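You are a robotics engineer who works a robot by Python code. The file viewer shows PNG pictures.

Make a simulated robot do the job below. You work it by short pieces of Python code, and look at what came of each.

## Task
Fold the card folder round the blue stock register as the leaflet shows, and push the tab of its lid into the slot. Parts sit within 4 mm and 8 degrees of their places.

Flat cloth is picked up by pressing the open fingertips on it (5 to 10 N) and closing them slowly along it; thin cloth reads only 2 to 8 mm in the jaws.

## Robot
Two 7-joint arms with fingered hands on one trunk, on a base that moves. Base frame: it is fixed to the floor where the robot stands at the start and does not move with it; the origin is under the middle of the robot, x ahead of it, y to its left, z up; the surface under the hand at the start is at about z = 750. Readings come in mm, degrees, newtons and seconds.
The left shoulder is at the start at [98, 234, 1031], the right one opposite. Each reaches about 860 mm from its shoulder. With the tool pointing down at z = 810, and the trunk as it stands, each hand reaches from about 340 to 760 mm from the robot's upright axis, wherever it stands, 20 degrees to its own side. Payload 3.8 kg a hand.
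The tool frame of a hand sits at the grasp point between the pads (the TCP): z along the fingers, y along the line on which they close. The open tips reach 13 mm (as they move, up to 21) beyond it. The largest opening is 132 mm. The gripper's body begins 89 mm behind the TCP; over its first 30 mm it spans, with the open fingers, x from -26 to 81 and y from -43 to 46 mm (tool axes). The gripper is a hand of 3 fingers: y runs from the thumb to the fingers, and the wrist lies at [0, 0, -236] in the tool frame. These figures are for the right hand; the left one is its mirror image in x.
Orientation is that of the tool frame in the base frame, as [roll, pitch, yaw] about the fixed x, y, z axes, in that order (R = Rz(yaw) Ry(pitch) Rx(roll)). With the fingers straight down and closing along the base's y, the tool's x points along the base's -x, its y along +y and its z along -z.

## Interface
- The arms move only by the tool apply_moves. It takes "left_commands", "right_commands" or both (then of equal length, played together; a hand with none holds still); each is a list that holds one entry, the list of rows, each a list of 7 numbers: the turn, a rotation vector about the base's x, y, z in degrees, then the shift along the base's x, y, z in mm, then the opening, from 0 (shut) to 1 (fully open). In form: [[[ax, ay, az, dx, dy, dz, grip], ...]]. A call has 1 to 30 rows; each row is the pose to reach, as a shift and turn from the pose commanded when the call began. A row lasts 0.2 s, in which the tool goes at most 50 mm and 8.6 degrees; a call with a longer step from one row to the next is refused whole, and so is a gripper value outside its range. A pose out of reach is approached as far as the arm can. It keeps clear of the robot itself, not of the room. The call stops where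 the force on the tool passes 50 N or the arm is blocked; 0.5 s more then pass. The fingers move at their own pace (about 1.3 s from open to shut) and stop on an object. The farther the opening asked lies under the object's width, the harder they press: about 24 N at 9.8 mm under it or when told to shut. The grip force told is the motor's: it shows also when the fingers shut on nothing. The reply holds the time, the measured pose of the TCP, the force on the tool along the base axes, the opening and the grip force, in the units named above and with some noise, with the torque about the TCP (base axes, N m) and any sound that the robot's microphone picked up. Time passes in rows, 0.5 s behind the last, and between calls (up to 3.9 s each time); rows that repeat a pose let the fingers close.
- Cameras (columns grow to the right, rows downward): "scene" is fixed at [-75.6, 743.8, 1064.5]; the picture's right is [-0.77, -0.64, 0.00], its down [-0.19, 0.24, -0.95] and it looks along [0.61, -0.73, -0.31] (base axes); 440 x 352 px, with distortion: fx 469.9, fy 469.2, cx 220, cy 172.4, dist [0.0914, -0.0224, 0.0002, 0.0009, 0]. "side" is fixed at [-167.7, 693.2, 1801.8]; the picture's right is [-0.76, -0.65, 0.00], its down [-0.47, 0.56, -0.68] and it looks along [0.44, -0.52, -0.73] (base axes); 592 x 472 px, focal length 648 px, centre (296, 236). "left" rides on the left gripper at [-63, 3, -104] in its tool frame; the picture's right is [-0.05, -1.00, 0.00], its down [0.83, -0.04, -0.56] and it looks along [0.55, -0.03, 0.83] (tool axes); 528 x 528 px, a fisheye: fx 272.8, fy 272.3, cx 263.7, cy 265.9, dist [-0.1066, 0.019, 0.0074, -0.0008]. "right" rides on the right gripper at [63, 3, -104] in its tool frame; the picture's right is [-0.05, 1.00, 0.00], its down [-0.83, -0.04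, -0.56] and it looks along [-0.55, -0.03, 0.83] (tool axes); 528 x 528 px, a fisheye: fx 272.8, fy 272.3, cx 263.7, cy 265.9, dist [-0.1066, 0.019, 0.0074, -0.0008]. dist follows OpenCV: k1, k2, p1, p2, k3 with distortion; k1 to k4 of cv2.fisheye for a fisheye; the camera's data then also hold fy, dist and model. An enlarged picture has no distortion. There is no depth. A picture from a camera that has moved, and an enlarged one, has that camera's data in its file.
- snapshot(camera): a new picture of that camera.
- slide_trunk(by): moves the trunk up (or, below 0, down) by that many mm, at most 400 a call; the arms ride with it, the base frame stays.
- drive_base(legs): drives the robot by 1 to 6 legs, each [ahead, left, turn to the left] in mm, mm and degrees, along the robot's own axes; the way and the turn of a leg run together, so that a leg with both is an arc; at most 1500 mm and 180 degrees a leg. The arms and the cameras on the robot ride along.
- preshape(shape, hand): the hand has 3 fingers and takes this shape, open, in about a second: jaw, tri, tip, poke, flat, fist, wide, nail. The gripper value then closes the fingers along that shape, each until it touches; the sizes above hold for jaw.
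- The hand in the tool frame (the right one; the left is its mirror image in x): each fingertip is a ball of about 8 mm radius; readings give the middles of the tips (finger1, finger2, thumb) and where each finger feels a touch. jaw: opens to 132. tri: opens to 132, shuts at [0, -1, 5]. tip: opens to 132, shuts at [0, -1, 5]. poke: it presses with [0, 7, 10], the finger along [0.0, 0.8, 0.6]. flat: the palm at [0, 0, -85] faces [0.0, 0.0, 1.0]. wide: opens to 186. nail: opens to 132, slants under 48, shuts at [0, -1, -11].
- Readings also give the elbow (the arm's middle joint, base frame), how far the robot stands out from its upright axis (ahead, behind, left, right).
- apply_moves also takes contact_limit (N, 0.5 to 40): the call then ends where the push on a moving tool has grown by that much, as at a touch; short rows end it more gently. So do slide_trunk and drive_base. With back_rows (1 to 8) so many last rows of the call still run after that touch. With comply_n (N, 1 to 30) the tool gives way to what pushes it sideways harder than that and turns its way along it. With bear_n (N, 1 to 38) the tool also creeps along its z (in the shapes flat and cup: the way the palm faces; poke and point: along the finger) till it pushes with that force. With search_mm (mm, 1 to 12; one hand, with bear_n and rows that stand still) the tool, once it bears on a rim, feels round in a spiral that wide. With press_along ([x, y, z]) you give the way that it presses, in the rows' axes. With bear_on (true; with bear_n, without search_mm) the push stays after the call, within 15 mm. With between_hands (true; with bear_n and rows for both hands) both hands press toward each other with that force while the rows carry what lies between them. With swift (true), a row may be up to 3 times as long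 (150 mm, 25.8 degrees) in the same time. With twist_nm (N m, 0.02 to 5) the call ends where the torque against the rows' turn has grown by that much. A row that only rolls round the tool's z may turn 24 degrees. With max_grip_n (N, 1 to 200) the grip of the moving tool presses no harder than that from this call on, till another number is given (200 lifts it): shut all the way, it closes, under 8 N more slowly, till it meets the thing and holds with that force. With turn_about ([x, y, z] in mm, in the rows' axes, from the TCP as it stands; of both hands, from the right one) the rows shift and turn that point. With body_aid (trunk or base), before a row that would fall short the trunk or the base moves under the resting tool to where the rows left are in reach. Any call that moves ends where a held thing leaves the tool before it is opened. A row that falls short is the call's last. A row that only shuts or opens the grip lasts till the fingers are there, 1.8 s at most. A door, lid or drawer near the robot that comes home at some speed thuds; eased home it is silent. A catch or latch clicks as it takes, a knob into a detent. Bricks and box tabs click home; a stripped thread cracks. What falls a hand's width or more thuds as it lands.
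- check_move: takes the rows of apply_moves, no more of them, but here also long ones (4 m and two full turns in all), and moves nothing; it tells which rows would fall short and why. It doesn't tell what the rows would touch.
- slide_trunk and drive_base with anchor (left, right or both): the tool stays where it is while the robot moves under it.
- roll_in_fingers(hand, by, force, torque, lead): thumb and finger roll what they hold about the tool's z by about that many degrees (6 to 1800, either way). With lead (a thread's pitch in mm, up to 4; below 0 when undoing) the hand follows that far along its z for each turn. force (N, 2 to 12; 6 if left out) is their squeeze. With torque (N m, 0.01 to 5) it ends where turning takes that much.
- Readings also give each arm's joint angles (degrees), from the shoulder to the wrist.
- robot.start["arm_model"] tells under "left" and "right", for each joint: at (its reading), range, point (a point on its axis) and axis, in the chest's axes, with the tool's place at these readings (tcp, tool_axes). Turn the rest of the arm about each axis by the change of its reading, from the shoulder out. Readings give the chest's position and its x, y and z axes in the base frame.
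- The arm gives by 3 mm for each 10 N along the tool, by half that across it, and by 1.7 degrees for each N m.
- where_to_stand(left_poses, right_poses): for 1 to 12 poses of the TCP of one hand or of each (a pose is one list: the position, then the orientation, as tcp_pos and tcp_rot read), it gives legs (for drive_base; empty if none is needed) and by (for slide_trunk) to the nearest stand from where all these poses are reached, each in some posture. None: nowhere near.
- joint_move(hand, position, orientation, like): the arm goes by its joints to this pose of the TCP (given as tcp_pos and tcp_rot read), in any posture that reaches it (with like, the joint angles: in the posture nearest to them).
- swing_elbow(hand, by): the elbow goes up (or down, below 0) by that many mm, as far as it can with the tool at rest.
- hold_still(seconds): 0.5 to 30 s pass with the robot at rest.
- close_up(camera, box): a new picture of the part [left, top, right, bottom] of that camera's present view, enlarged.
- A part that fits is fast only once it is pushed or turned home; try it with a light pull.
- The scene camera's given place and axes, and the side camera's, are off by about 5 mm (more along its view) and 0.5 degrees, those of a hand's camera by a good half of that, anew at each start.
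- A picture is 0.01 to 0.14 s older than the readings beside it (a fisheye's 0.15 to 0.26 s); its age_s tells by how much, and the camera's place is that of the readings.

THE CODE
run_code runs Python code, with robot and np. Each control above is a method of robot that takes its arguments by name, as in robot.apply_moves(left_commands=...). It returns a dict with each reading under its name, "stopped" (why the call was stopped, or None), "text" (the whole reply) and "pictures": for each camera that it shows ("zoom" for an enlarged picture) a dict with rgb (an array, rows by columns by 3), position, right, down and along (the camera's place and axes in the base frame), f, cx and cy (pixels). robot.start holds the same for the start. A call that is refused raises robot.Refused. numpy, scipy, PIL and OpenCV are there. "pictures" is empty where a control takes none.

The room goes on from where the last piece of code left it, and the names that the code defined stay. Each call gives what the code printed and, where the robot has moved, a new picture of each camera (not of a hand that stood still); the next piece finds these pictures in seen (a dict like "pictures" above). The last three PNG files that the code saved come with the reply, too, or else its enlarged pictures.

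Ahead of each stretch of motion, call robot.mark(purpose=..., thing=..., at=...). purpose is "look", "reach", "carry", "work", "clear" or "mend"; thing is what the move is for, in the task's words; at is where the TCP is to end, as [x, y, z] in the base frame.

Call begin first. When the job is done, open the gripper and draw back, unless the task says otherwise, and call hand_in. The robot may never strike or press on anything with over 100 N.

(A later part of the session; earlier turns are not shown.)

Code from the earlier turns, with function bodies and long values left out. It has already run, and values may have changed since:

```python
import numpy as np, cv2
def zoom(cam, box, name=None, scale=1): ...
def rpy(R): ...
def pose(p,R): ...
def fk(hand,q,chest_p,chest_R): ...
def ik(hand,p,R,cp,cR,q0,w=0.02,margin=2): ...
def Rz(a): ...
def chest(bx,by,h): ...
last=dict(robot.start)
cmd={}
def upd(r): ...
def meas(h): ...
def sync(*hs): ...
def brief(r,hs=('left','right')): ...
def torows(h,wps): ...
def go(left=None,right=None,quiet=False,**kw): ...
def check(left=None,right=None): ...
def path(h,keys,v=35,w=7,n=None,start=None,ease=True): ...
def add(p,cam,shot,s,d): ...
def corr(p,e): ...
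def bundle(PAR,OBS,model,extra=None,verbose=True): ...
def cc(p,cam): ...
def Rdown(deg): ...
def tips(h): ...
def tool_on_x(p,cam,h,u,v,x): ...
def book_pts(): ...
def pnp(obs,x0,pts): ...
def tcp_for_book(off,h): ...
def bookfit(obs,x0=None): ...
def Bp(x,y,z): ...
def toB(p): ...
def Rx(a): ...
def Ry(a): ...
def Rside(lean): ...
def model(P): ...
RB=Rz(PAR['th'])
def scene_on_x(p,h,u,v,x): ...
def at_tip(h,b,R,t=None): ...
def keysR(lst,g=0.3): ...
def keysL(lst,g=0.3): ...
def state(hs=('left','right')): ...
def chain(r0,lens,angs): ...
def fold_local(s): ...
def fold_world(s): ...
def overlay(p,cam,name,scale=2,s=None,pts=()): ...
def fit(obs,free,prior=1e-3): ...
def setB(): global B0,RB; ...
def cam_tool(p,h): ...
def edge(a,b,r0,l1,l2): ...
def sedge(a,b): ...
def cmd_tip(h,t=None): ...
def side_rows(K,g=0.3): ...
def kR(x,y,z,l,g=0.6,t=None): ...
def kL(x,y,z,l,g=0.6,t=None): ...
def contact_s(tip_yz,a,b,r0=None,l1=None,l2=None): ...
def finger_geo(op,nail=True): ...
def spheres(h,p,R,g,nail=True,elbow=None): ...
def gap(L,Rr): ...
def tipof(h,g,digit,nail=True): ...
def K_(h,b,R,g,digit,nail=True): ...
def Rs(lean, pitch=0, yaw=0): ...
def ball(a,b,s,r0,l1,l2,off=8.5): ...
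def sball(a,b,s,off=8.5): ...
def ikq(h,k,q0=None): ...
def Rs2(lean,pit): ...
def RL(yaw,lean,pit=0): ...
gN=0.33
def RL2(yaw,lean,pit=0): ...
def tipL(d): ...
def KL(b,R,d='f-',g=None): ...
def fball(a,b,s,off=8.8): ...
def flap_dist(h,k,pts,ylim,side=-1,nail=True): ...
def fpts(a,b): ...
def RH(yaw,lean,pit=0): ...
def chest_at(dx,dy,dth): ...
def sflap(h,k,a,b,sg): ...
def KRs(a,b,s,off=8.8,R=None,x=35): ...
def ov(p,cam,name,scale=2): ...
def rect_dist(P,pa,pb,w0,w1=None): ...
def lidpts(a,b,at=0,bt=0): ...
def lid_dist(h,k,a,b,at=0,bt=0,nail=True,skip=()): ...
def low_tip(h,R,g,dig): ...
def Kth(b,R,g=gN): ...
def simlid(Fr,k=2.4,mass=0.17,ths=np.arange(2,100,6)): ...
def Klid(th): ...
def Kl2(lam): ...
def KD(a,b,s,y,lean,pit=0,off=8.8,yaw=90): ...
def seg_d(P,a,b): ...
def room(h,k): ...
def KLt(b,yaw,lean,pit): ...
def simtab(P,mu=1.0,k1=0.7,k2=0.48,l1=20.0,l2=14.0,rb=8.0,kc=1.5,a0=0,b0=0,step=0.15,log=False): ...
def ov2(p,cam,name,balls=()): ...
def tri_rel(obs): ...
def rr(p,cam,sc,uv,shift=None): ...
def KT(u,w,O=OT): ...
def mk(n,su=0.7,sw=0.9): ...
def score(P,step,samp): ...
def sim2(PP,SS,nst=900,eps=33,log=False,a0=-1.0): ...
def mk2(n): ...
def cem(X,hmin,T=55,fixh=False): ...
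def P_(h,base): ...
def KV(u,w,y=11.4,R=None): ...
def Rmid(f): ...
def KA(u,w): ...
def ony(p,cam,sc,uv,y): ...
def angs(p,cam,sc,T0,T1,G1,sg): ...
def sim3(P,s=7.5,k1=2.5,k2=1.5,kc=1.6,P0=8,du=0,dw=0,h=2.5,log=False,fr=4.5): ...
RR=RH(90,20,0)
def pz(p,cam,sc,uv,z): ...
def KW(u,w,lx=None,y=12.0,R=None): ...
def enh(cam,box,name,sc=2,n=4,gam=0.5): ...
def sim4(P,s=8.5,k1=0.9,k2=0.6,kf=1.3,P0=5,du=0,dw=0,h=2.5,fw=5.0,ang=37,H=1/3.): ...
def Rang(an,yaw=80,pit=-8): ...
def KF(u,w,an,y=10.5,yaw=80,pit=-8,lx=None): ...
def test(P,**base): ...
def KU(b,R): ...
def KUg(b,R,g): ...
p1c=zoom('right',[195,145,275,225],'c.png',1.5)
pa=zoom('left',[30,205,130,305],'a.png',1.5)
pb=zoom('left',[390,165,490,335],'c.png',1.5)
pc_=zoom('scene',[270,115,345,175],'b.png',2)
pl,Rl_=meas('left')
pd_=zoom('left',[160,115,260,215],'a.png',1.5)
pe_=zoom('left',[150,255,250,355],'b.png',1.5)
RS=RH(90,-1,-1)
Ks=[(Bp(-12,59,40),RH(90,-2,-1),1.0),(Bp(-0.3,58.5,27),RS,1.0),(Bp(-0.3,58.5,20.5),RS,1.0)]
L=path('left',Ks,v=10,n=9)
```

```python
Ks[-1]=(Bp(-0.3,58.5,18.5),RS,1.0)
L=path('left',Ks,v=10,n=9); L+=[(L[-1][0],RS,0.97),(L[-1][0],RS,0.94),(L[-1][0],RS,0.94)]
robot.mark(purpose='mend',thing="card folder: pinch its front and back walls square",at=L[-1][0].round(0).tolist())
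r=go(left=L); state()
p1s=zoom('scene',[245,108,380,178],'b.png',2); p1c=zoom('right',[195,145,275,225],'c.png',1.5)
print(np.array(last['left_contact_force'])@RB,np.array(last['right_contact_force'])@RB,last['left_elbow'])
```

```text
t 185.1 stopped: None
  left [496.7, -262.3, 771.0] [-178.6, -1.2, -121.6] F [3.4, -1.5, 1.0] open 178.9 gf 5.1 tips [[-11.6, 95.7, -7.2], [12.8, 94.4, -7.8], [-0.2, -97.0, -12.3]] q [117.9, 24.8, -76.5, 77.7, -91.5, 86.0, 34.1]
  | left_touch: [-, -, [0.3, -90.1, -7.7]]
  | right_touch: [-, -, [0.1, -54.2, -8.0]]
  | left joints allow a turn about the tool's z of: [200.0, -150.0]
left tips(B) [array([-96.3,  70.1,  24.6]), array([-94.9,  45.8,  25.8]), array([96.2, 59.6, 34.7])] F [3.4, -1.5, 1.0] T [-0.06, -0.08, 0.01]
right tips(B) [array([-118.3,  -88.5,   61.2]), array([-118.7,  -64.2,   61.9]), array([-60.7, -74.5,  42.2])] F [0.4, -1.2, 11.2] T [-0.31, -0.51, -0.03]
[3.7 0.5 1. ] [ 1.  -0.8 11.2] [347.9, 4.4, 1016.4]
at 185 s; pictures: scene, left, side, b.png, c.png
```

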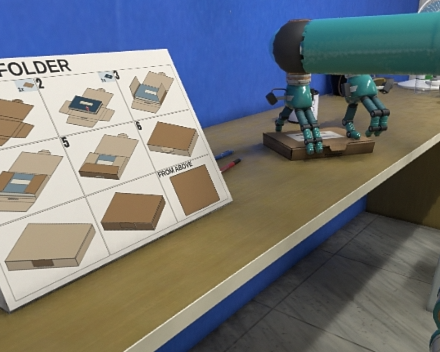

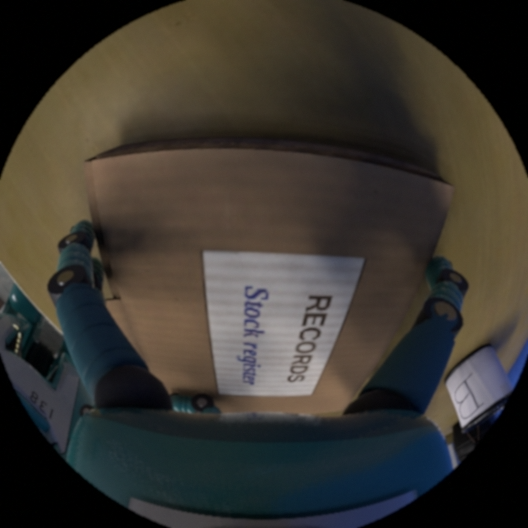

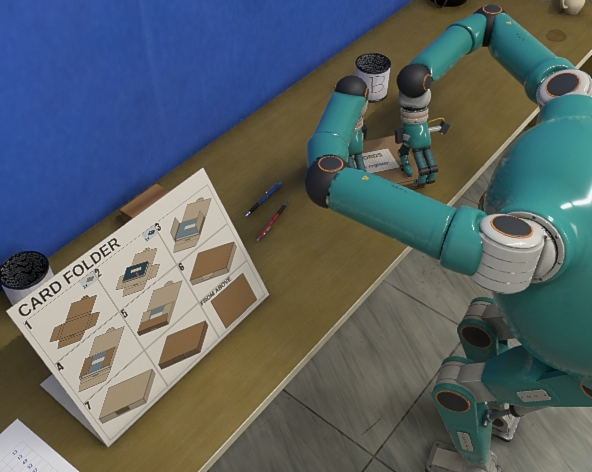

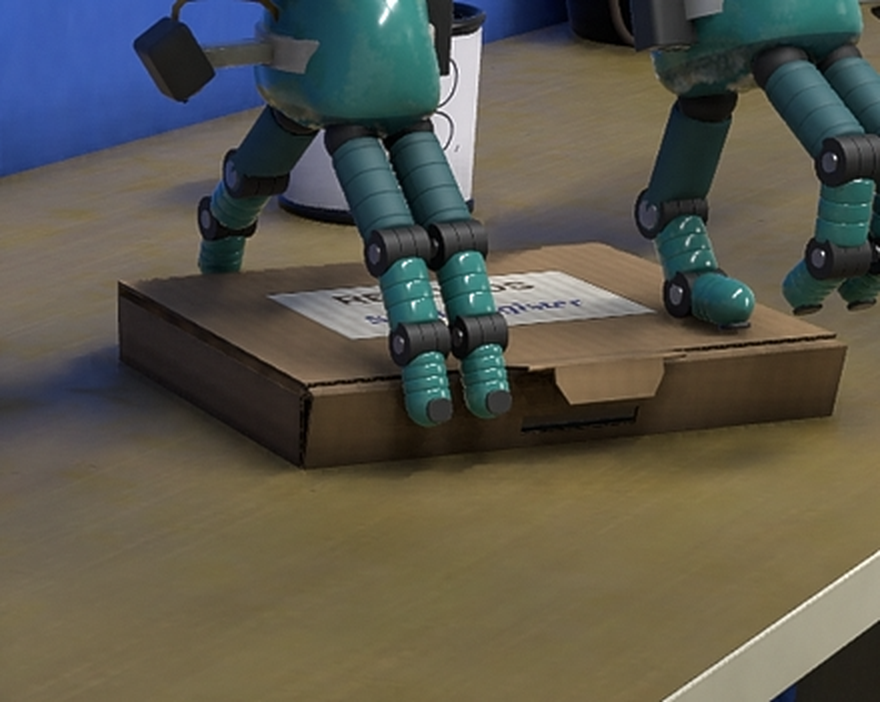

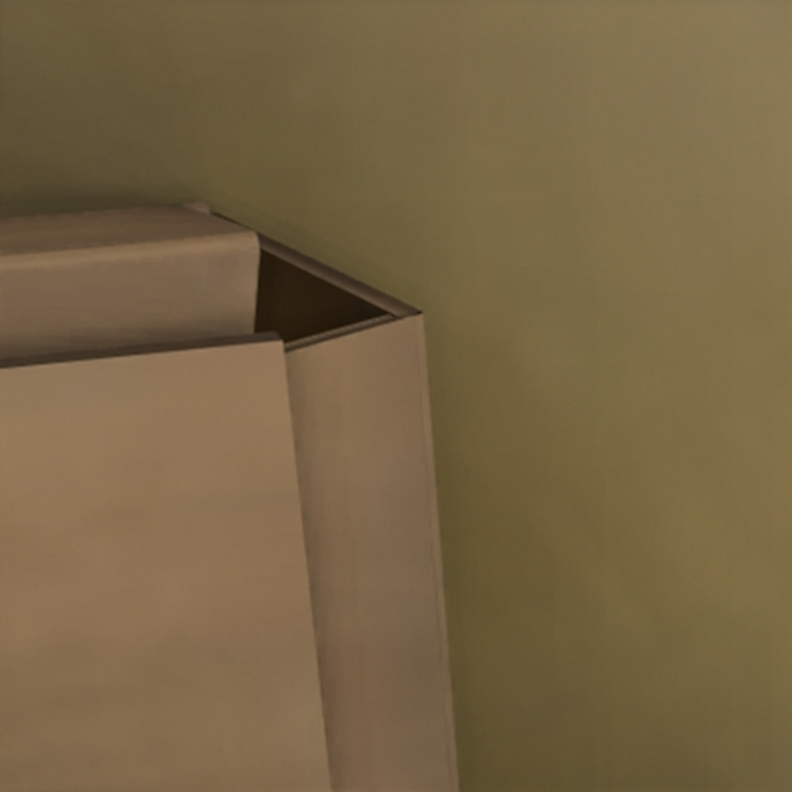

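```python
RS2=RH(90,0.8,-1)
L=path('left',[(Bp(0.5,58.5,13.5),RS2,0.94)],n=3)
L+=[(Bp(0.5-0.2*i,58.5,13.5+0.3*i),RS2,0.94-0.011*i) for i in range(1,6)]; L+=[L[-1]]*2
k0=(cmd['right'][0],cmd['right'][1],gN)
Rr=[k0]*3+[(k0[0]+RB@np.array([-0.6*i,0,0.2*i]),k0[1],gN) for i in range(1,6)]
r=go(left=L,right=Rr); state()
p1s=zoom('scene',[245,108,380,178],'b.png',2); p1c=zoom('right',[195,145,275,225],'c.png',1.5)
print(np.array(last['left_contact_force'])@RB,np.array(last['right_contact_force'])@RB,last['left_elbow'])
```

```text
t 187.7 stopped: None
  left [496.9, -261.7, 769.9] [179.9, -1.0, -121.9] F [2.6, -1.3, 4.8] open 167.1 gf 6.1 tips [[-11.1, 89.9, -3.6], [12.0, 89.6, -5.4], [0.0, -93.9, -8.5]] q [118.2, 23.6, -76.8, 75.4, -90.6, 87.2, 32.7]
  right [342.6, -323.9, 791.9] [160.9, 0.3, -120.3] F [-1.1, 1.9, 11.0] open 42.0 gf 0.0 tips [[12.1, 30.0, -10.7], [-12.2, 30.1, -11.3], [-0.5, -30.9, -11.4]] q [98.1, 72.7, -63.6, 131.2, 104.3, -78.5, -57.3]
  | left_touch: [[-11.7, 82.7, -11.3], [12.1, 81.8, -11.2], [0.3, -85.9, -11.2]]
  | right_touch: [-, -, [0.0, -53.8, -8.1]]
  | left joints allow a turn about the tool's z of: [200.0, -140.0]
  | right joints allow a turn about the tool's z of: [230.0, -110.0]
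left tips(B) [array([-90.4,  70.7,  22.5]), array([-90.2,  47.6,  24.7]), array([93.3, 59.4, 27.2])] F [2.6, -1.3, 4.8] T [-0.1, -0.24, 0.07]
right tips(B) [array([-123.5,  -87.6,   60.8]), array([-124. ,  -63.3,   61.5]), array([-66. , -73.4,  41.6])] F [-1.1, 1.9, 11.0] T [-0.27, -0.48, 0.04]
[2.9 0.3 4.8] [-1.9  1.  11. ] [347.6, -1.3, 1016.2]
at 188 s; pictures: scene, right, left, side, b.png, c.png
```

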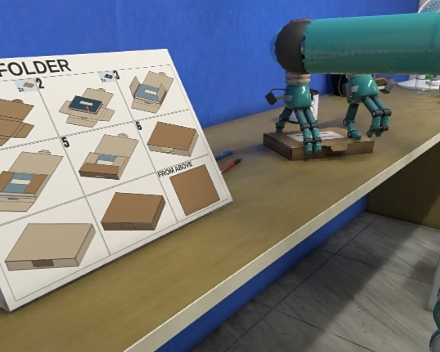

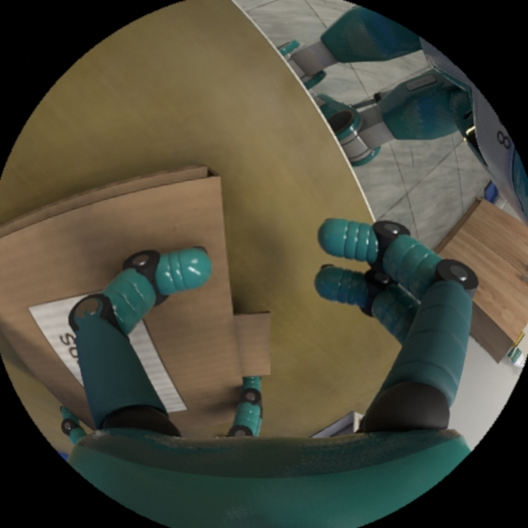

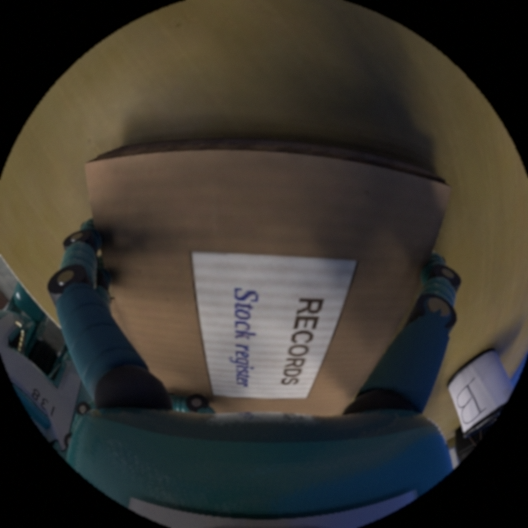

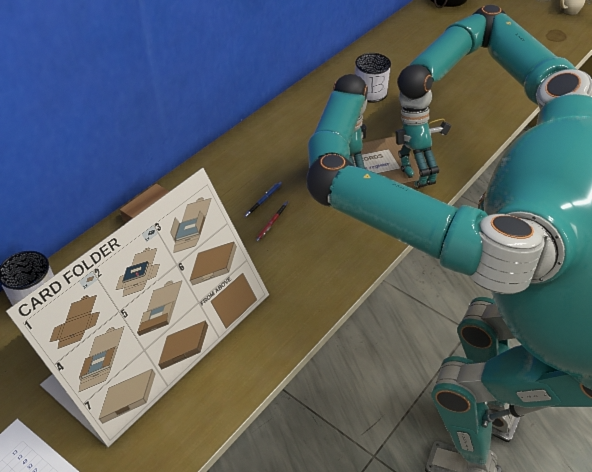

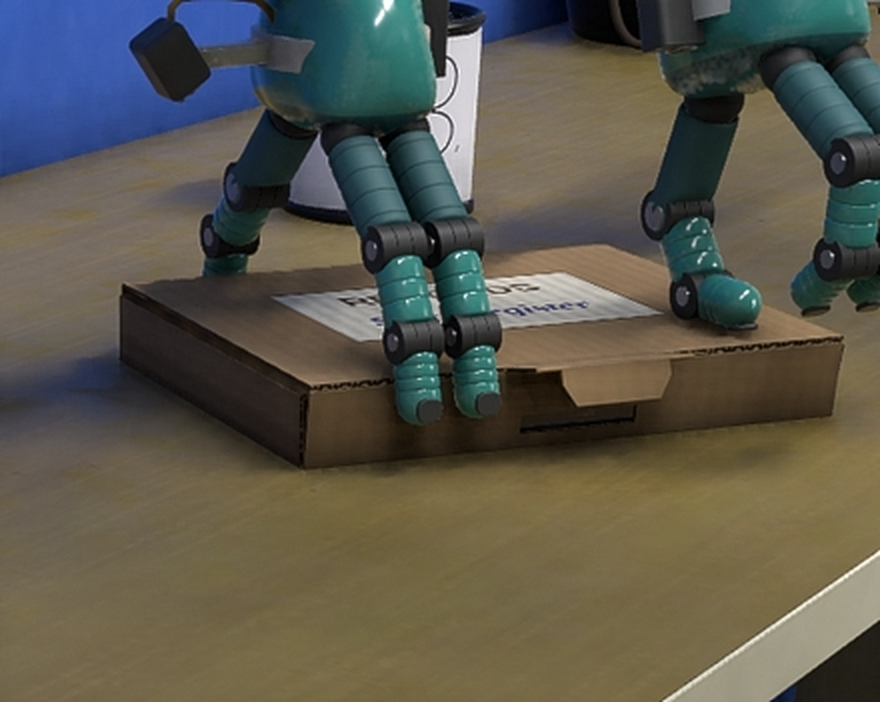

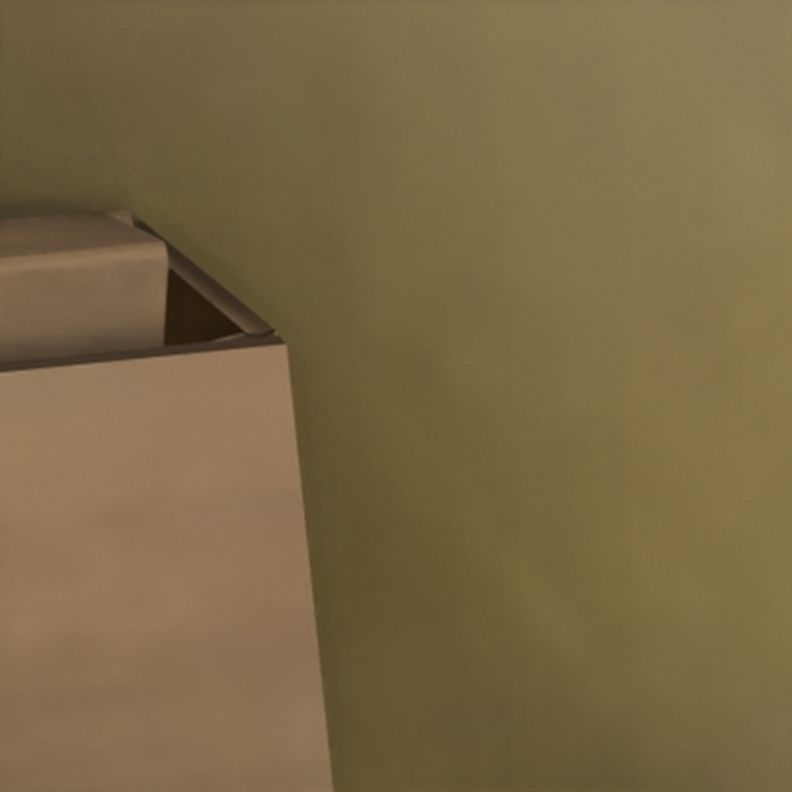

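```python
print('lid corner R',pz(p1c,'right',1.5,(287,344),30.5),'flap corner',pz(p1c,'right',1.5,(276,334),28.9), 'side top',pz(p1c,'right',1.5,(167,243),27.5),'side bottom',pz(p1c,'right',1.5,(118,212),0))
def tipw(g): return np.array([-12,np.interp(g,[0,0.885,0.94,1],[8.3,89.5,95,100.5]),np.interp(g,[0.5,0.72,0.885,0.94,1],[5.5,4,-4,-7.5,-11.5])])
def KG(b,R,g): return (Bp(*b)-R@tipw(g),R,g)
RT=RH(88,-22,-9)
Ks=[(Bp(0,58.5,19),RS2,0.97),(Bp(-3,57,40),RH(90,-2,-2),0.95),KG((-101,40,53),RH(89,-12,-6),0.76),KG((-100.5,10,49),RT,0.6)]
L=path('left',Ks,v=14,w=5,n=13)
for k in L: print(toB(k[0]+k[1]@tipw(k[2])).round(1),toB(k[0]+k[1]@(tipw(k[2])*[-1,1,1])).round(1),toB(k[0]+k[1]@(tipw(k[2])*[0,-1,1])).round(1),round(k[2],2),gap((k[0],k[1],min(1,k[2]*1.4)),(*meas('right'),gN)))
for b in ((-96,10,30),(-92,10,14)): k=KG(b,RT,0.6); print(gap((k[0],k[1],0.84),(*meas('right'),gN)),gap((k[0],k[1],0.84),(meas('right')[0]+[0,0,5],RR,gN)),ikq('left',k)[:3])
check(left=L)
```

```text
lid corner R [ -85.6 -109.2   30.5] flap corner [ -85.4 -109.3   28.9] side top [ -81.1 -113.6   27.5] side bottom [ -81.8 -110.1    0. ]
[-92.2  70.6  22.6] [-92.2  46.6  23.1] [91.8 58.6 20.3] 0.91 (49.3, 'wrist', 'wrist')
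[-97.5  70.7  30.2] [-97.5  46.7  30.7] [97.7 58.7 28.4] 0.97 (49.2, 'wrist', 'wrist')
[-98.   70.2  37.4] [-98.   46.2  38.1] [95.5 58.3 40.3] 0.96 (49.4, 'wrist', 'wrist')
[-99.   69.1  44.6] [-99.   45.1  45.4] [92.1 57.3 52.2] 0.95 (50.2, 'wrist', 'wrist')
[-98.1  65.9  47.1] [-98.1  41.9  48.3] [84.6 54.1 61.4] 0.91 (49.4, 'box', 'box')
[-98.4  60.1  49.9] [-98.5  36.1  51.5] [75.8 48.3 70.3] 0.87 (41.3, 'box', 'box')
[-99.5  52.6  52.3] [-99.7  28.7  54.2] [66.5 41.  78.2] 0.82 (31.9, 'box', 'box')
[-100.6   44.6   53.3] [-100.9   20.7   55.6] [56.9 33.2 84.2] 0.78 (23.2, 'box', 'box')
[-100.7   36.7   52. ] [-101.2   12.9   54.7] [47.5 25.8 88. ] 0.74 (16.0, 'box', 'box')
[-100.4   28.1   50.8] [-101.     4.3   53.8] [37.2 18.  92.1] 0.69 (10.2, 'box', 'box')
[-100.4   18.9   50.2] [-101.1   -4.8   53.6] [26.6  9.7 95.8] 0.64 (7.1, 'box', 'box')
[-100.5   12.3   49.4] [-101.3  -11.4   53. ] [19.2  3.6 97.4] 0.61 (7.3, 'box', 'box')
[-100.5   10.    49. ] [-101.3  -13.7   52.8] [16.7  1.5 97.8] 0.6 (7.7, 'box', 'box')
(-0.3, 'box', 'box') (-0.6, 'box', 'box') (array([ 110.,   37.,  -68.,  112., -106.,   75.,   54.]), np.float64(0.0), np.float64(0.0))
(-5.0, 'box', 'box') (-5.6, 'box', 'box') (array([ 109.,   36.,  -69.,  111., -108.,   74.,   54.]), np.float64(0.0), np.float64(0.0))
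every row is in reach
left fingertips at the last pose, as now bent (base frame): [[362.0, -234.0, 799.0], [348.0, -253.0, 803.0], [502.0, -328.0, 872.0]]
at 188 s; pictures: scene, side
```

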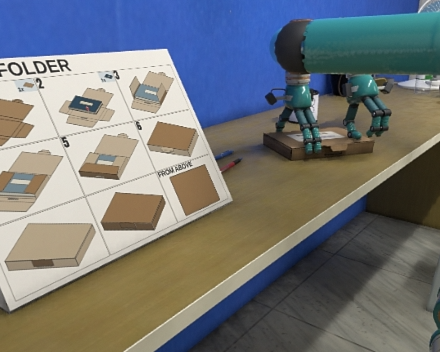

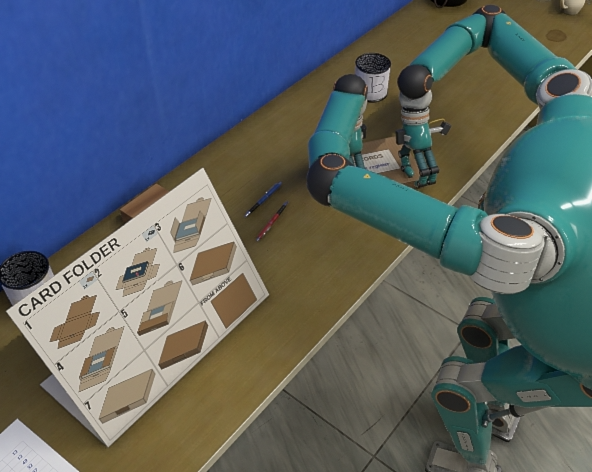

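```python
for R_ in (RH(85,-22,-14),RH(85,-22,-17),RH(85,-25,-16)):
    print([gap((*KG(b,R_,0.6)[:2],0.84),(*meas('right'),gN)) for b in ((-100,10,49),(-96,10,30),(-90,10,14))],ikq('left',KG((-92,10,14),R_,0.6))[:3])
RT=RH(85,-22,-17)
Ks=[(Bp(0,58.5,19),RS2,0.97),(Bp(-3,57,40),RH(90,-2,-2),0.95),KG((-102,40,52),RH(88,-12,-10),0.76),KG((-101.5,10,49),RT,0.6)]
L=path('left',Ks,v=14,w=5,n=13)
for k in L: print(toB(k[0]+k[1]@tipw(k[2])).round(1),toB(k[0]+k[1]@(tipw(k[2])*[-1,1,1])).round(1),toB(k[0]+k[1]@(tipw(k[2])*[0,-1,1])).round(1),round(k[2],2),gap((k[0],k[1],min(1,k[2]*1.4)),(*meas('right'),gN)))
check(left=L)
```

```text
[(15.2, 'box', 'box'), (8.6, 'box', 'box'), (4.3, 'box', 'box')] (array([ 107.,   38.,  -68.,  109., -103.,   70.,   47.]), np.float64(0.0), np.float64(0.0))
[(20.2, 'box', 'box'), (14.3, 'box', 'box'), (10.8, 'box', 'box')] (array([ 105.,   39.,  -67.,  108., -100.,   69.,   45.]), np.float64(0.0), np.float64(0.0))
[(23.0, 'box', 'box'), (16.3, 'box', 'box'), (11.2, 'box', 'box')] (array([ 104.,   40.,  -66.,  112., -105.,   68.,   48.]), np.float64(0.0), np.float64(0.0))
[-92.2  70.6  22.6] [-92.2  46.6  23. ] [91.8 58.6 20.3] 0.91 (49.3, 'wrist', 'wrist')
[-97.5  70.7  30.2] [-97.5  46.7  30.7] [97.7 58.7 28.3] 0.97 (49.2, 'wrist', 'wrist')
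[-98.   70.2  37.4] [-98.   46.2  38. ] [95.5 58.3 40.2] 0.96 (49.4, 'wrist', 'wrist')
[-99.   69.1  44.5] [-99.   45.1  45.4] [92.1 57.3 52.1] 0.95 (50.4, 'wrist', 'wrist')
[-98.2  66.2  46.7] [-98.3  42.2  48.4] [84.6 54.1 61.1] 0.91 (51.0, 'box', 'box')
[-98.7  60.5  49.1] [-99.   36.6  51.5] [75.7 48.3 69.6] 0.87 (44.1, 'box', 'box')
[-100.    53.2   51.2] [-100.5   29.4   54.2] [66.2 41.1 77.3] 0.83 (36.3, 'box', 'box')
[-101.4   45.1   52.2] [-102.1   21.4   55.9] [56.4 33.3 83.3] 0.79 (29.4, 'box', 'box')
[-101.8   37.1   51.2] [-102.7   13.5   55.7] [46.8 25.9 87.4] 0.74 (24.6, 'box', 'box')
[-101.4   28.4   50.2] [-102.7    5.    55.6] [36.4 18.2 91.7] 0.69 (21.7, 'box', 'box')
[-101.4   19.1   49.9] [-103.    -4.1   56.1] [25.7 10.  95.7] 0.64 (20.5, 'box', 'box')
[-101.5   12.3   49.3] [-103.4  -10.6   56.1] [18.2  4.2 97.5] 0.61 (20.7, 'box', 'box')
[-101.5   10.    49. ] [-103.5  -12.9   56. ] [15.7  2.2 97.9] 0.6 (21.0, 'box', 'box')
every row is in reach
left fingertips at the last pose, as now bent (base frame): [[362.0, -232.0, 799.0], [348.0, -250.0, 806.0], [503.0, -326.0, 872.0]]
at 188 s; pictures: scene, side
```

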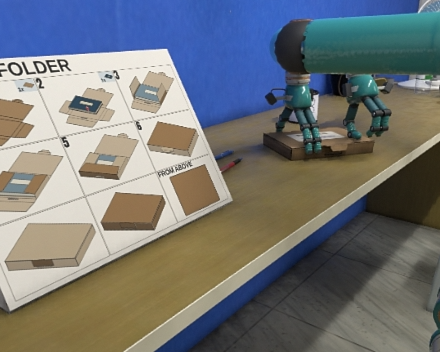

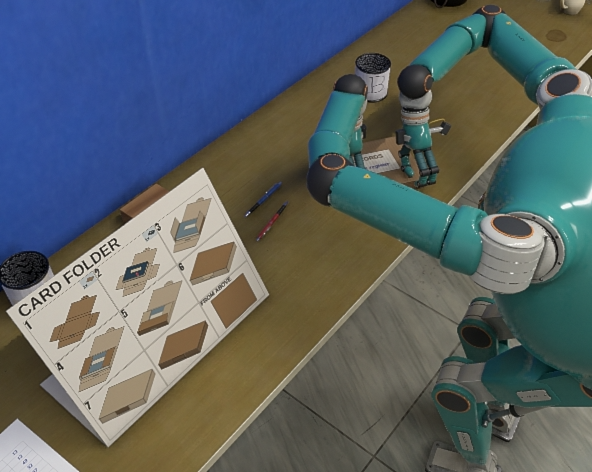

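```python
k0=(cmd['left'][0],cmd['left'][1],0.97)
L=[k0]+path('left',Ks[1:],v=14,w=5,n=12,start=k0)
robot.mark(purpose='reach',thing="tab of the lid",at=L[-1][0].round(0).tolist())
r=go(left=L); state()
pe=enh('scene',[318,138,353,166],'c.png'); p1t=zoom('right',[220,280,350,410],'b.png',1.5); p1c=zoom('right',[195,145,275,225],'a.png',1.5)
print(np.array(last['left_contact_force'])@RB,np.array(last['right_contact_force'])@RB,last['left_elbow'])
```

```text
t 192.2 stopped: None
  left [428.3, -286.2, 830.5] [-158.0, -16.8, -126.6] F [-0.4, 0.3, 0.3] open 114.2 gf 3.3 tips [[-11.5, 63.6, 5.4], [12.9, 64.0, 5.1], [0.5, -66.3, 5.4]] q [109.8, 41.4, -65.6, 110.8, -96.2, 70.1, 47.2]
  | right_touch: [-, -, [0.1, -54.6, -7.9]]
  | left joints allow a turn about the tool's z of: [220.0, -140.0]
left tips(B) [array([-102.5,    9.8,   48.6]), array([-104.9,  -13.4,   55.8]), array([17.7,  2.3, 98.6])] F [-0.4, 0.3, 0.3] T [0.02, -0.02, -0.01]
right tips(B) [array([-122.9,  -87.6,   60.8]), array([-123.3,  -63.3,   61.5]), array([-65.4, -73.6,  41.7])] F [0.7, -0.2, 10.9] T [-0.29, -0.55, 0.01]
[-0.5  0.   0.3] [ 0.7  0.2 10.9] [316.8, 104.6, 1001.8]
at 192 s; pictures: scene, left, side, c.png, b.png, a.png
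```

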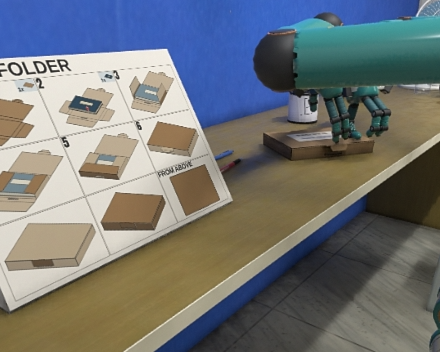

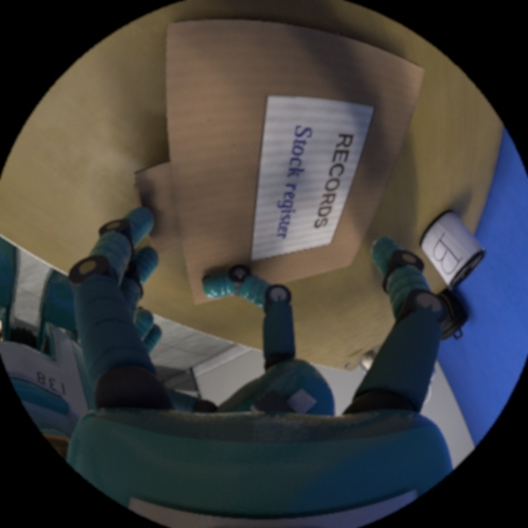

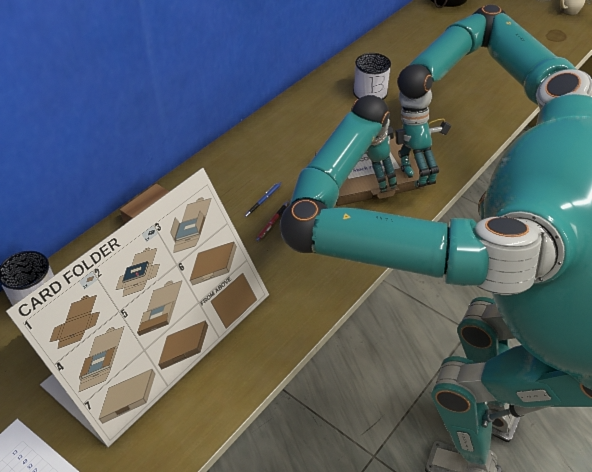

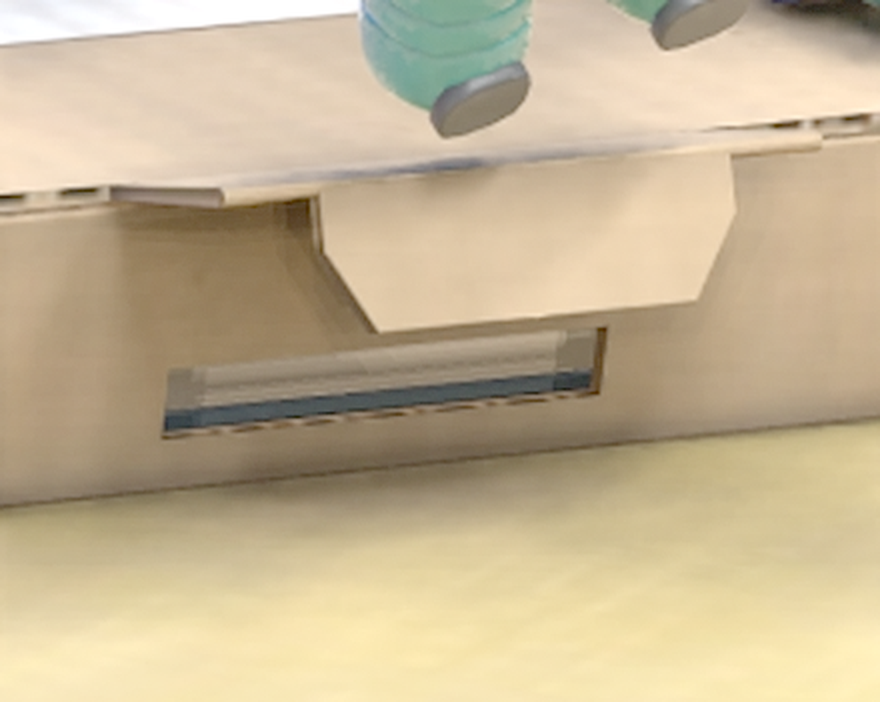

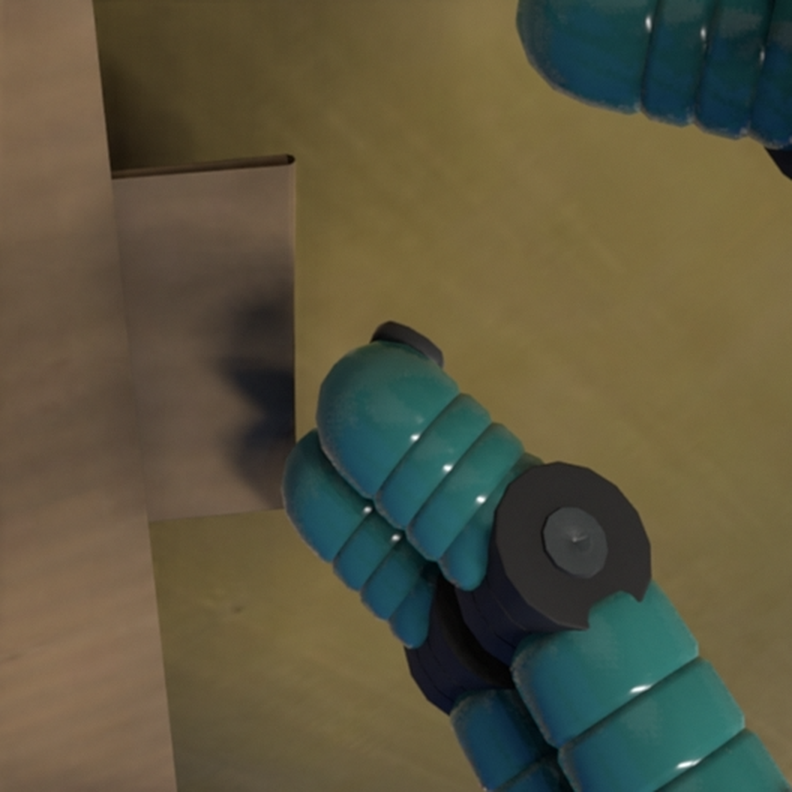

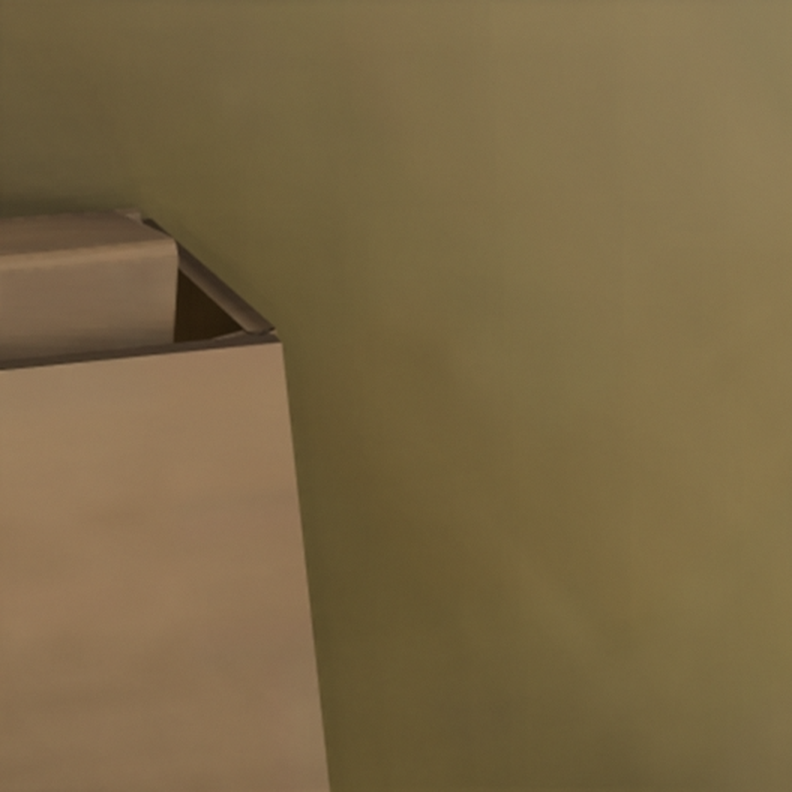

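```python
angs(pe,'scene',2,(110,187),(224,190),(379,332),1)
for uv,y in [((169,368),24),((163,437),24),((601,394),-24),((607,325),-24),((698,300),-17),((821,136),-32)]: print(uv,ony(pe,'scene',2,uv,y).round(1))
print('root',pz(p1t,'right',1.5,(112,179),31),pz(p1t,'right',1.5,(148,522),31),'knee',pz(p1t,'right',1.5,(292,165),35),pz(p1t,'right',1.5,(290,508),35))
x,res=tri_rel([rr(pe,'scene',2,(821,134)),rr(p1t,'right',1.5,(294,163))]); print('knee',toB(x).round(1),res)
x,res=tri_rel([rr(pe,'scene',2,(110,187)),rr(p1t,'right',1.5,(148,522))]); print('root',toB(x).round(1),res)
p1l=zoom('left',[80,140,220,280],'a.png',1.5)
```

```text
[-81.2  32.   31. ] [-101.    32.    35.6] [-105.3   17.    21.6] alpha -13.1 beta 86.1 len 20.3 14.6
(169, 368) [-80.8  24.   12.4]
(163, 437) [-80.5  24.    5.5]
(601, 394) [-81.  -24.    5.3]
(607, 325) [-81.1 -24.   12.2]
(698, 300) [-106.   -17.    21.8]
(821, 136) [-101.8  -32.    35.3]
root [-82.1 -32.6  31. ] [-81.2  31.3  31. ] knee [-101.9  -31.6   35. ] [-100.4   32.3   35. ]
knee [-101.9  -32.1   35.4] [0.2, 0.2]
root [-81.2  31.8  30.8] [0.2, 0.2]
at 192 s; pictures: a.png
```

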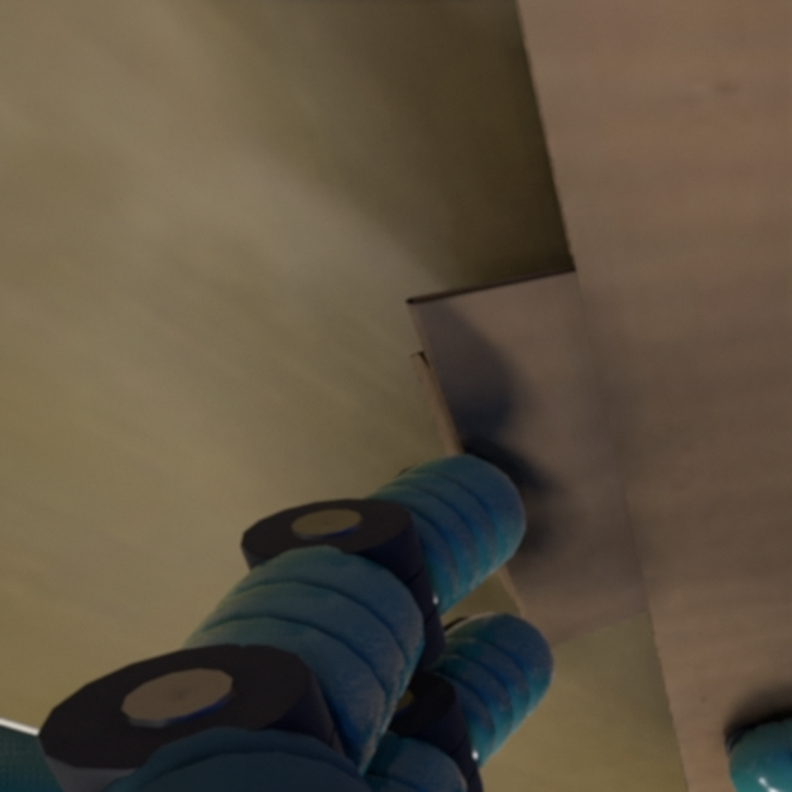

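```python
print('root',pz(p1l,'left',1.5,(575,271),31),pz(p1l,'left',1.5,(648,607),31),'knee',pz(p1l,'left',1.5,(408,303),35.2))
x,res=tri_rel([rr(pe,'scene',2,(110,187)),rr(p1l,'left',1.5,(575,271))]); print('root',toB(x).round(1),res)
x,res=tri_rel([rr(pe,'scene',2,(224,190)),rr(p1l,'left',1.5,(408,303))]); print('knee',toB(x).round(1),res)
pl,Rl_=meas('left')
o,d,_=rr(p1l,'left',1.5,(326,524)); ot=(o-pl)@Rl_; dt=d@Rl_; print('hub',(ot+dt*(-19.8-ot[0])/dt[0]).round(1))
# ball centre from the scene and left pictures
x,res=tri_rel([rr(pe,'scene',2,(441,36)),rr(p1l,'left',1.5,(466,513))]); print('ball',toB(x).round(1),res, toB(cmd['left'][0]+RT@tipw(0.6)))
print(toB(cmd['right'][0]+RR@np.array([0,-30.2,-12.0])))
```

```text
root [-80.5  31.6  31. ] [-81.3 -32.   31. ] knee [-100.6   31.9   35.2]
root [-80.5  31.5  30.8] [0.0, 0.0]
knee [-100.6   31.9   35.4] [0.1, 0.1]
hub [-19.8  66.1 -16.7]
ball [-101.1    9.8   48.5] [0.1, 0.1] [-101.5   10.    49. ]
[-66.6 -75.2  38.3]
at 192 s; pictures: none, as the robot has not moved
```

```python
def KS(u,w,y=10,R=None): return KG((-81.2-u,y,30.6-w),RT if R is None else R,0.6)
La=path('left',[KS(17.3,-12),KS(19.3,-4.2),KS(19.5,2.6)],n=9,ease=False)
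Lb=path('left',[KS(15.5,2.8),KS(12.2,2.2)],n=5,start=La[-1],ease=False)
L=La+Lb
k0=(cmd['right'][0],cmd['right'][1],gN)
Rr=[k0]*6+[(k0[0]+np.array([0,0,z]),k0[1],gN) for z in (1.5,3.5,5.3,6.5,7.0)]
robot.mark(purpose='work',thing="tab of the lid: swing it down towards the slot",at=L[-1][0].round(0).tolist())
r=go(left=L,right=Rr); state()
pe=enh('scene',[314,140,344,164],'c.png',n=2); p1t=zoom('right',[200,270,330,400],'b.png',1.5)
print(np.array(last['left_contact_force'])@RB,np.array(last['right_contact_force'])@RB,last['left_elbow'])
```

```text
t 195.6 stopped: None
  left [435.5, -290.5, 809.9] [-158.1, -17.1, -126.7] F [-1.5, 1.0, 1.6] open 113.0 gf 0.1 tips [[-11.7, 66.7, 4.9], [12.9, 64.0, 5.1], [0.3, -65.1, 3.3]] q [108.1, 40.0, -66.9, 108.9, -98.1, 68.7, 46.1]
  right [342.0, -325.2, 795.7] [159.9, 0.0, -120.5] F [0.3, -0.5, 0.9] open 42.8 gf 0.1 tips [[12.1, 30.0, -10.7], [-12.2, 30.1, -11.3], [-0.1, -31.3, -11.9]] q [98.0, 73.0, -63.2, 130.8, 105.7, -78.6, -58.0]
  | left_touch: [[-12.9, 65.2, 11.0], -, -]
  | left joints allow a turn about the tool's z of: [210.0, -130.0]
  | right joints allow a turn about the tool's z of: [230.0, -110.0]
left tips(B) [array([-97.2,  10.2,  27.3]), array([-96.6, -13.2,  35.4]), array([24.3,  3.2, 79.3])] F [-1.5, 1.0, 1.6] T [0.12, 0.13, 0.05]
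right tips(B) [array([-123. ,  -88.9,   65.1]), array([-123.4,  -64.6,   65.7]), array([-65.3, -75.3,  45.1])] F [0.3, -0.5, 0.9] T [0.0, 0.0, -0.01]
[-1.8  0.1  1.6] [ 0.5 -0.3  0.9] [319.6, 97.7, 990.3]
at 196 s; pictures: scene, right, left, side, c.png, b.png
```

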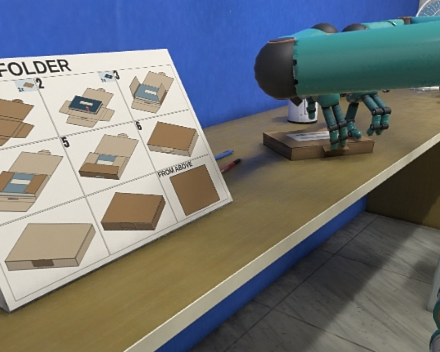

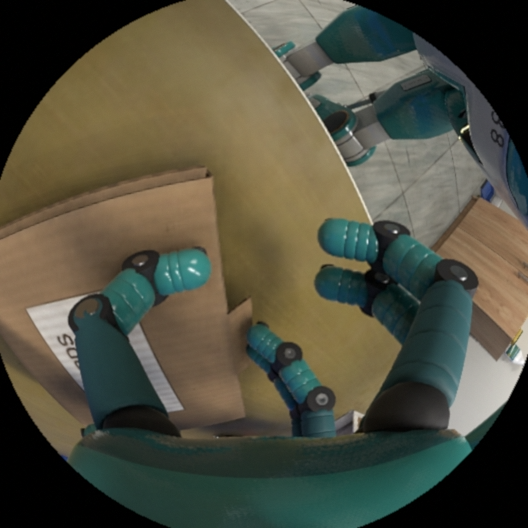

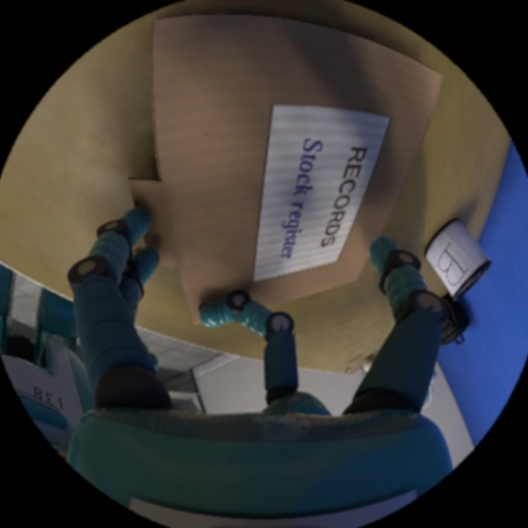

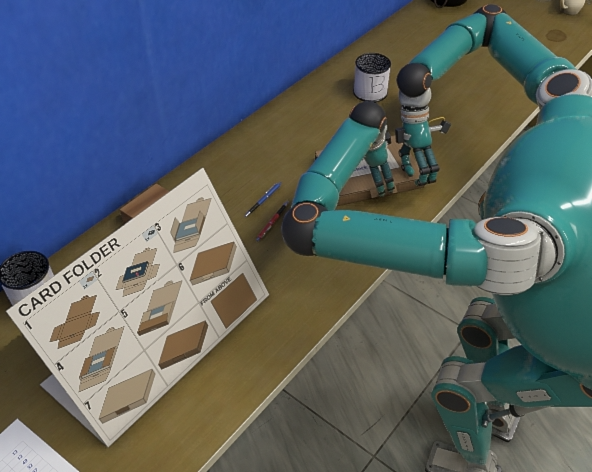

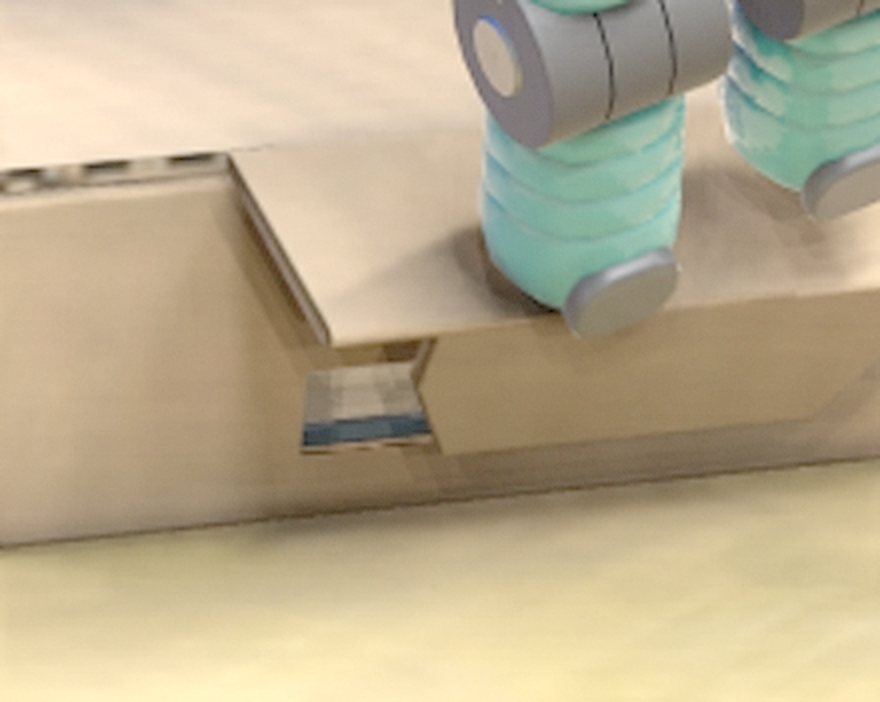

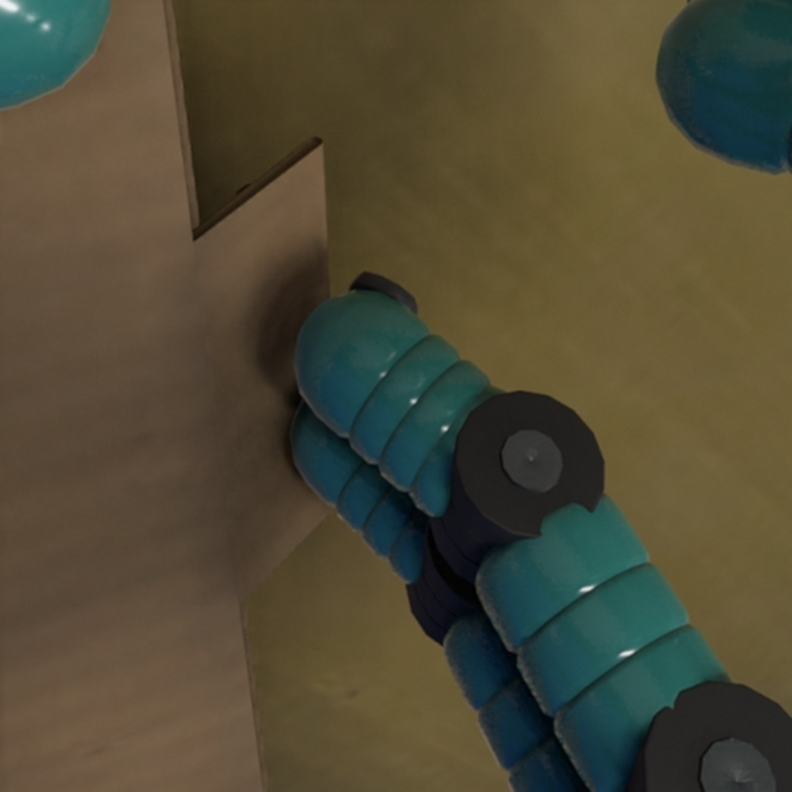

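```python
angs(pe,'scene',2,(229,153),(332,338),(441,455),1)
for uv,y in [((307,371),24),((302,453),24),((815,419),-17),((418,385),22),((437,340),22)]: print(uv,ony(pe,'scene',2,uv,y).round(1))
print('root',pz(p1t,'right',1.5,(194,240),31.5),'flap',pz(p1t,'right',1.5,(199,222),29.2))
pe2=enh('scene',[314,140,344,164],'c.png',n=1)
```

```text
[-79.3  32.   31.2] [-96.6  32.   20.1] [-90.   17.    7.1] alpha 32.7 beta 84.1 len 20.5 14.5
(307, 371) [-80.3  24.   12.3]
(302, 453) [-80.4  24.    5.4]
(815, 419) [-91.7 -17.    7.4]
(418, 385) [-93.8  22.   14.5]
(437, 340) [-96.1  22.   18.9]
root [-80.6 -32.   31.5] flap [-81.8 -32.2  29.2]
at 196 s; pictures: c.png
```

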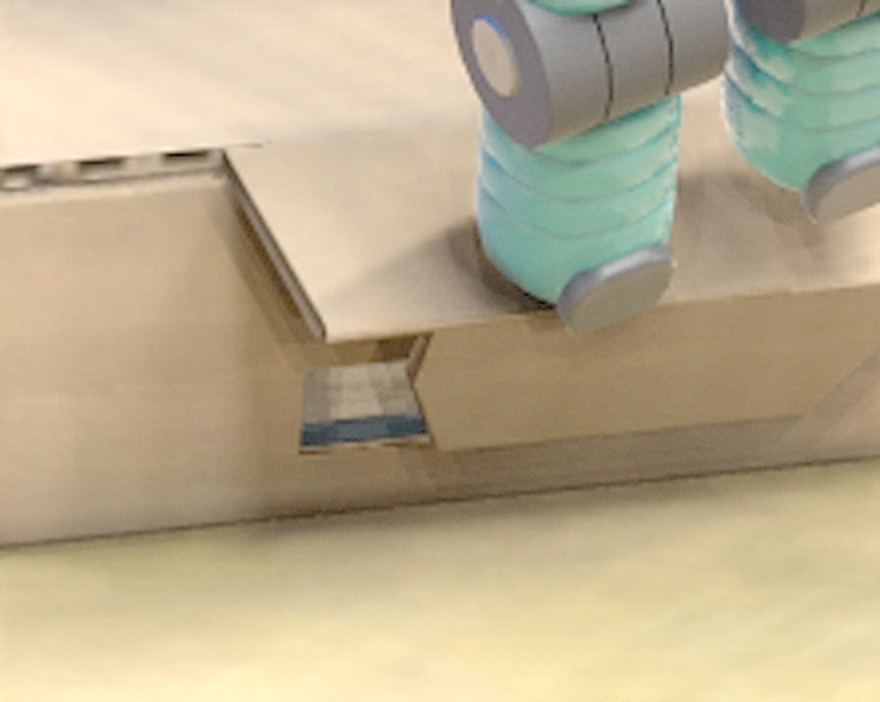

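```python
L=path('left',[KS(7.6,1.6)],n=4,ease=False)
r=go(left=L); state()
_=zoom('scene',[314,140,344,164]); pe=enh('scene',[314,140,344,164],'c.png',n=2); p1t=zoom('right',[200,270,330,400],'b.png',1.5)
print(np.array(last['left_contact_force'])@RB,np.array(last['right_contact_force'])@RB,last['left_elbow'])
```

```text
t 197.1 stopped: None
  left [437.7, -292.4, 811.9] [-158.1, -17.0, -126.7] F [-1.2, 1.1, 2.7] open 110.4 gf 0.1 tips [[-11.8, 63.3, 5.3], [12.9, 64.0, 5.1], [0.3, -65.1, 3.3]] q [108.4, 39.4, -66.9, 107.8, -98.0, 68.8, 45.6]
  | left_touch: [[-11.8, 61.9, 10.6], -, -]
  | left joints allow a turn about the tool's z of: [210.0, -130.0]
left tips(B) [array([-91. ,   9.9,  30.2]), array([-93.7, -13.6,  37.3]), array([27.2,  2.7, 81.3])] F [-1.2, 1.1, 2.7] T [0.1, 0.07, -0.02]
right tips(B) [array([-122.9,  -88.8,   65.1]), array([-123.3,  -64.5,   65.7]), array([-65.2, -75.3,  45.1])] F [0.6, -0.5, -0.2] T [-0.03, -0.03, 0.0]
[-1.6  0.3  2.7] [ 0.8 -0.1 -0.2] [319.5, 95.6, 991.5]
at 197 s; pictures: scene, left, side, c.png, b.png
```

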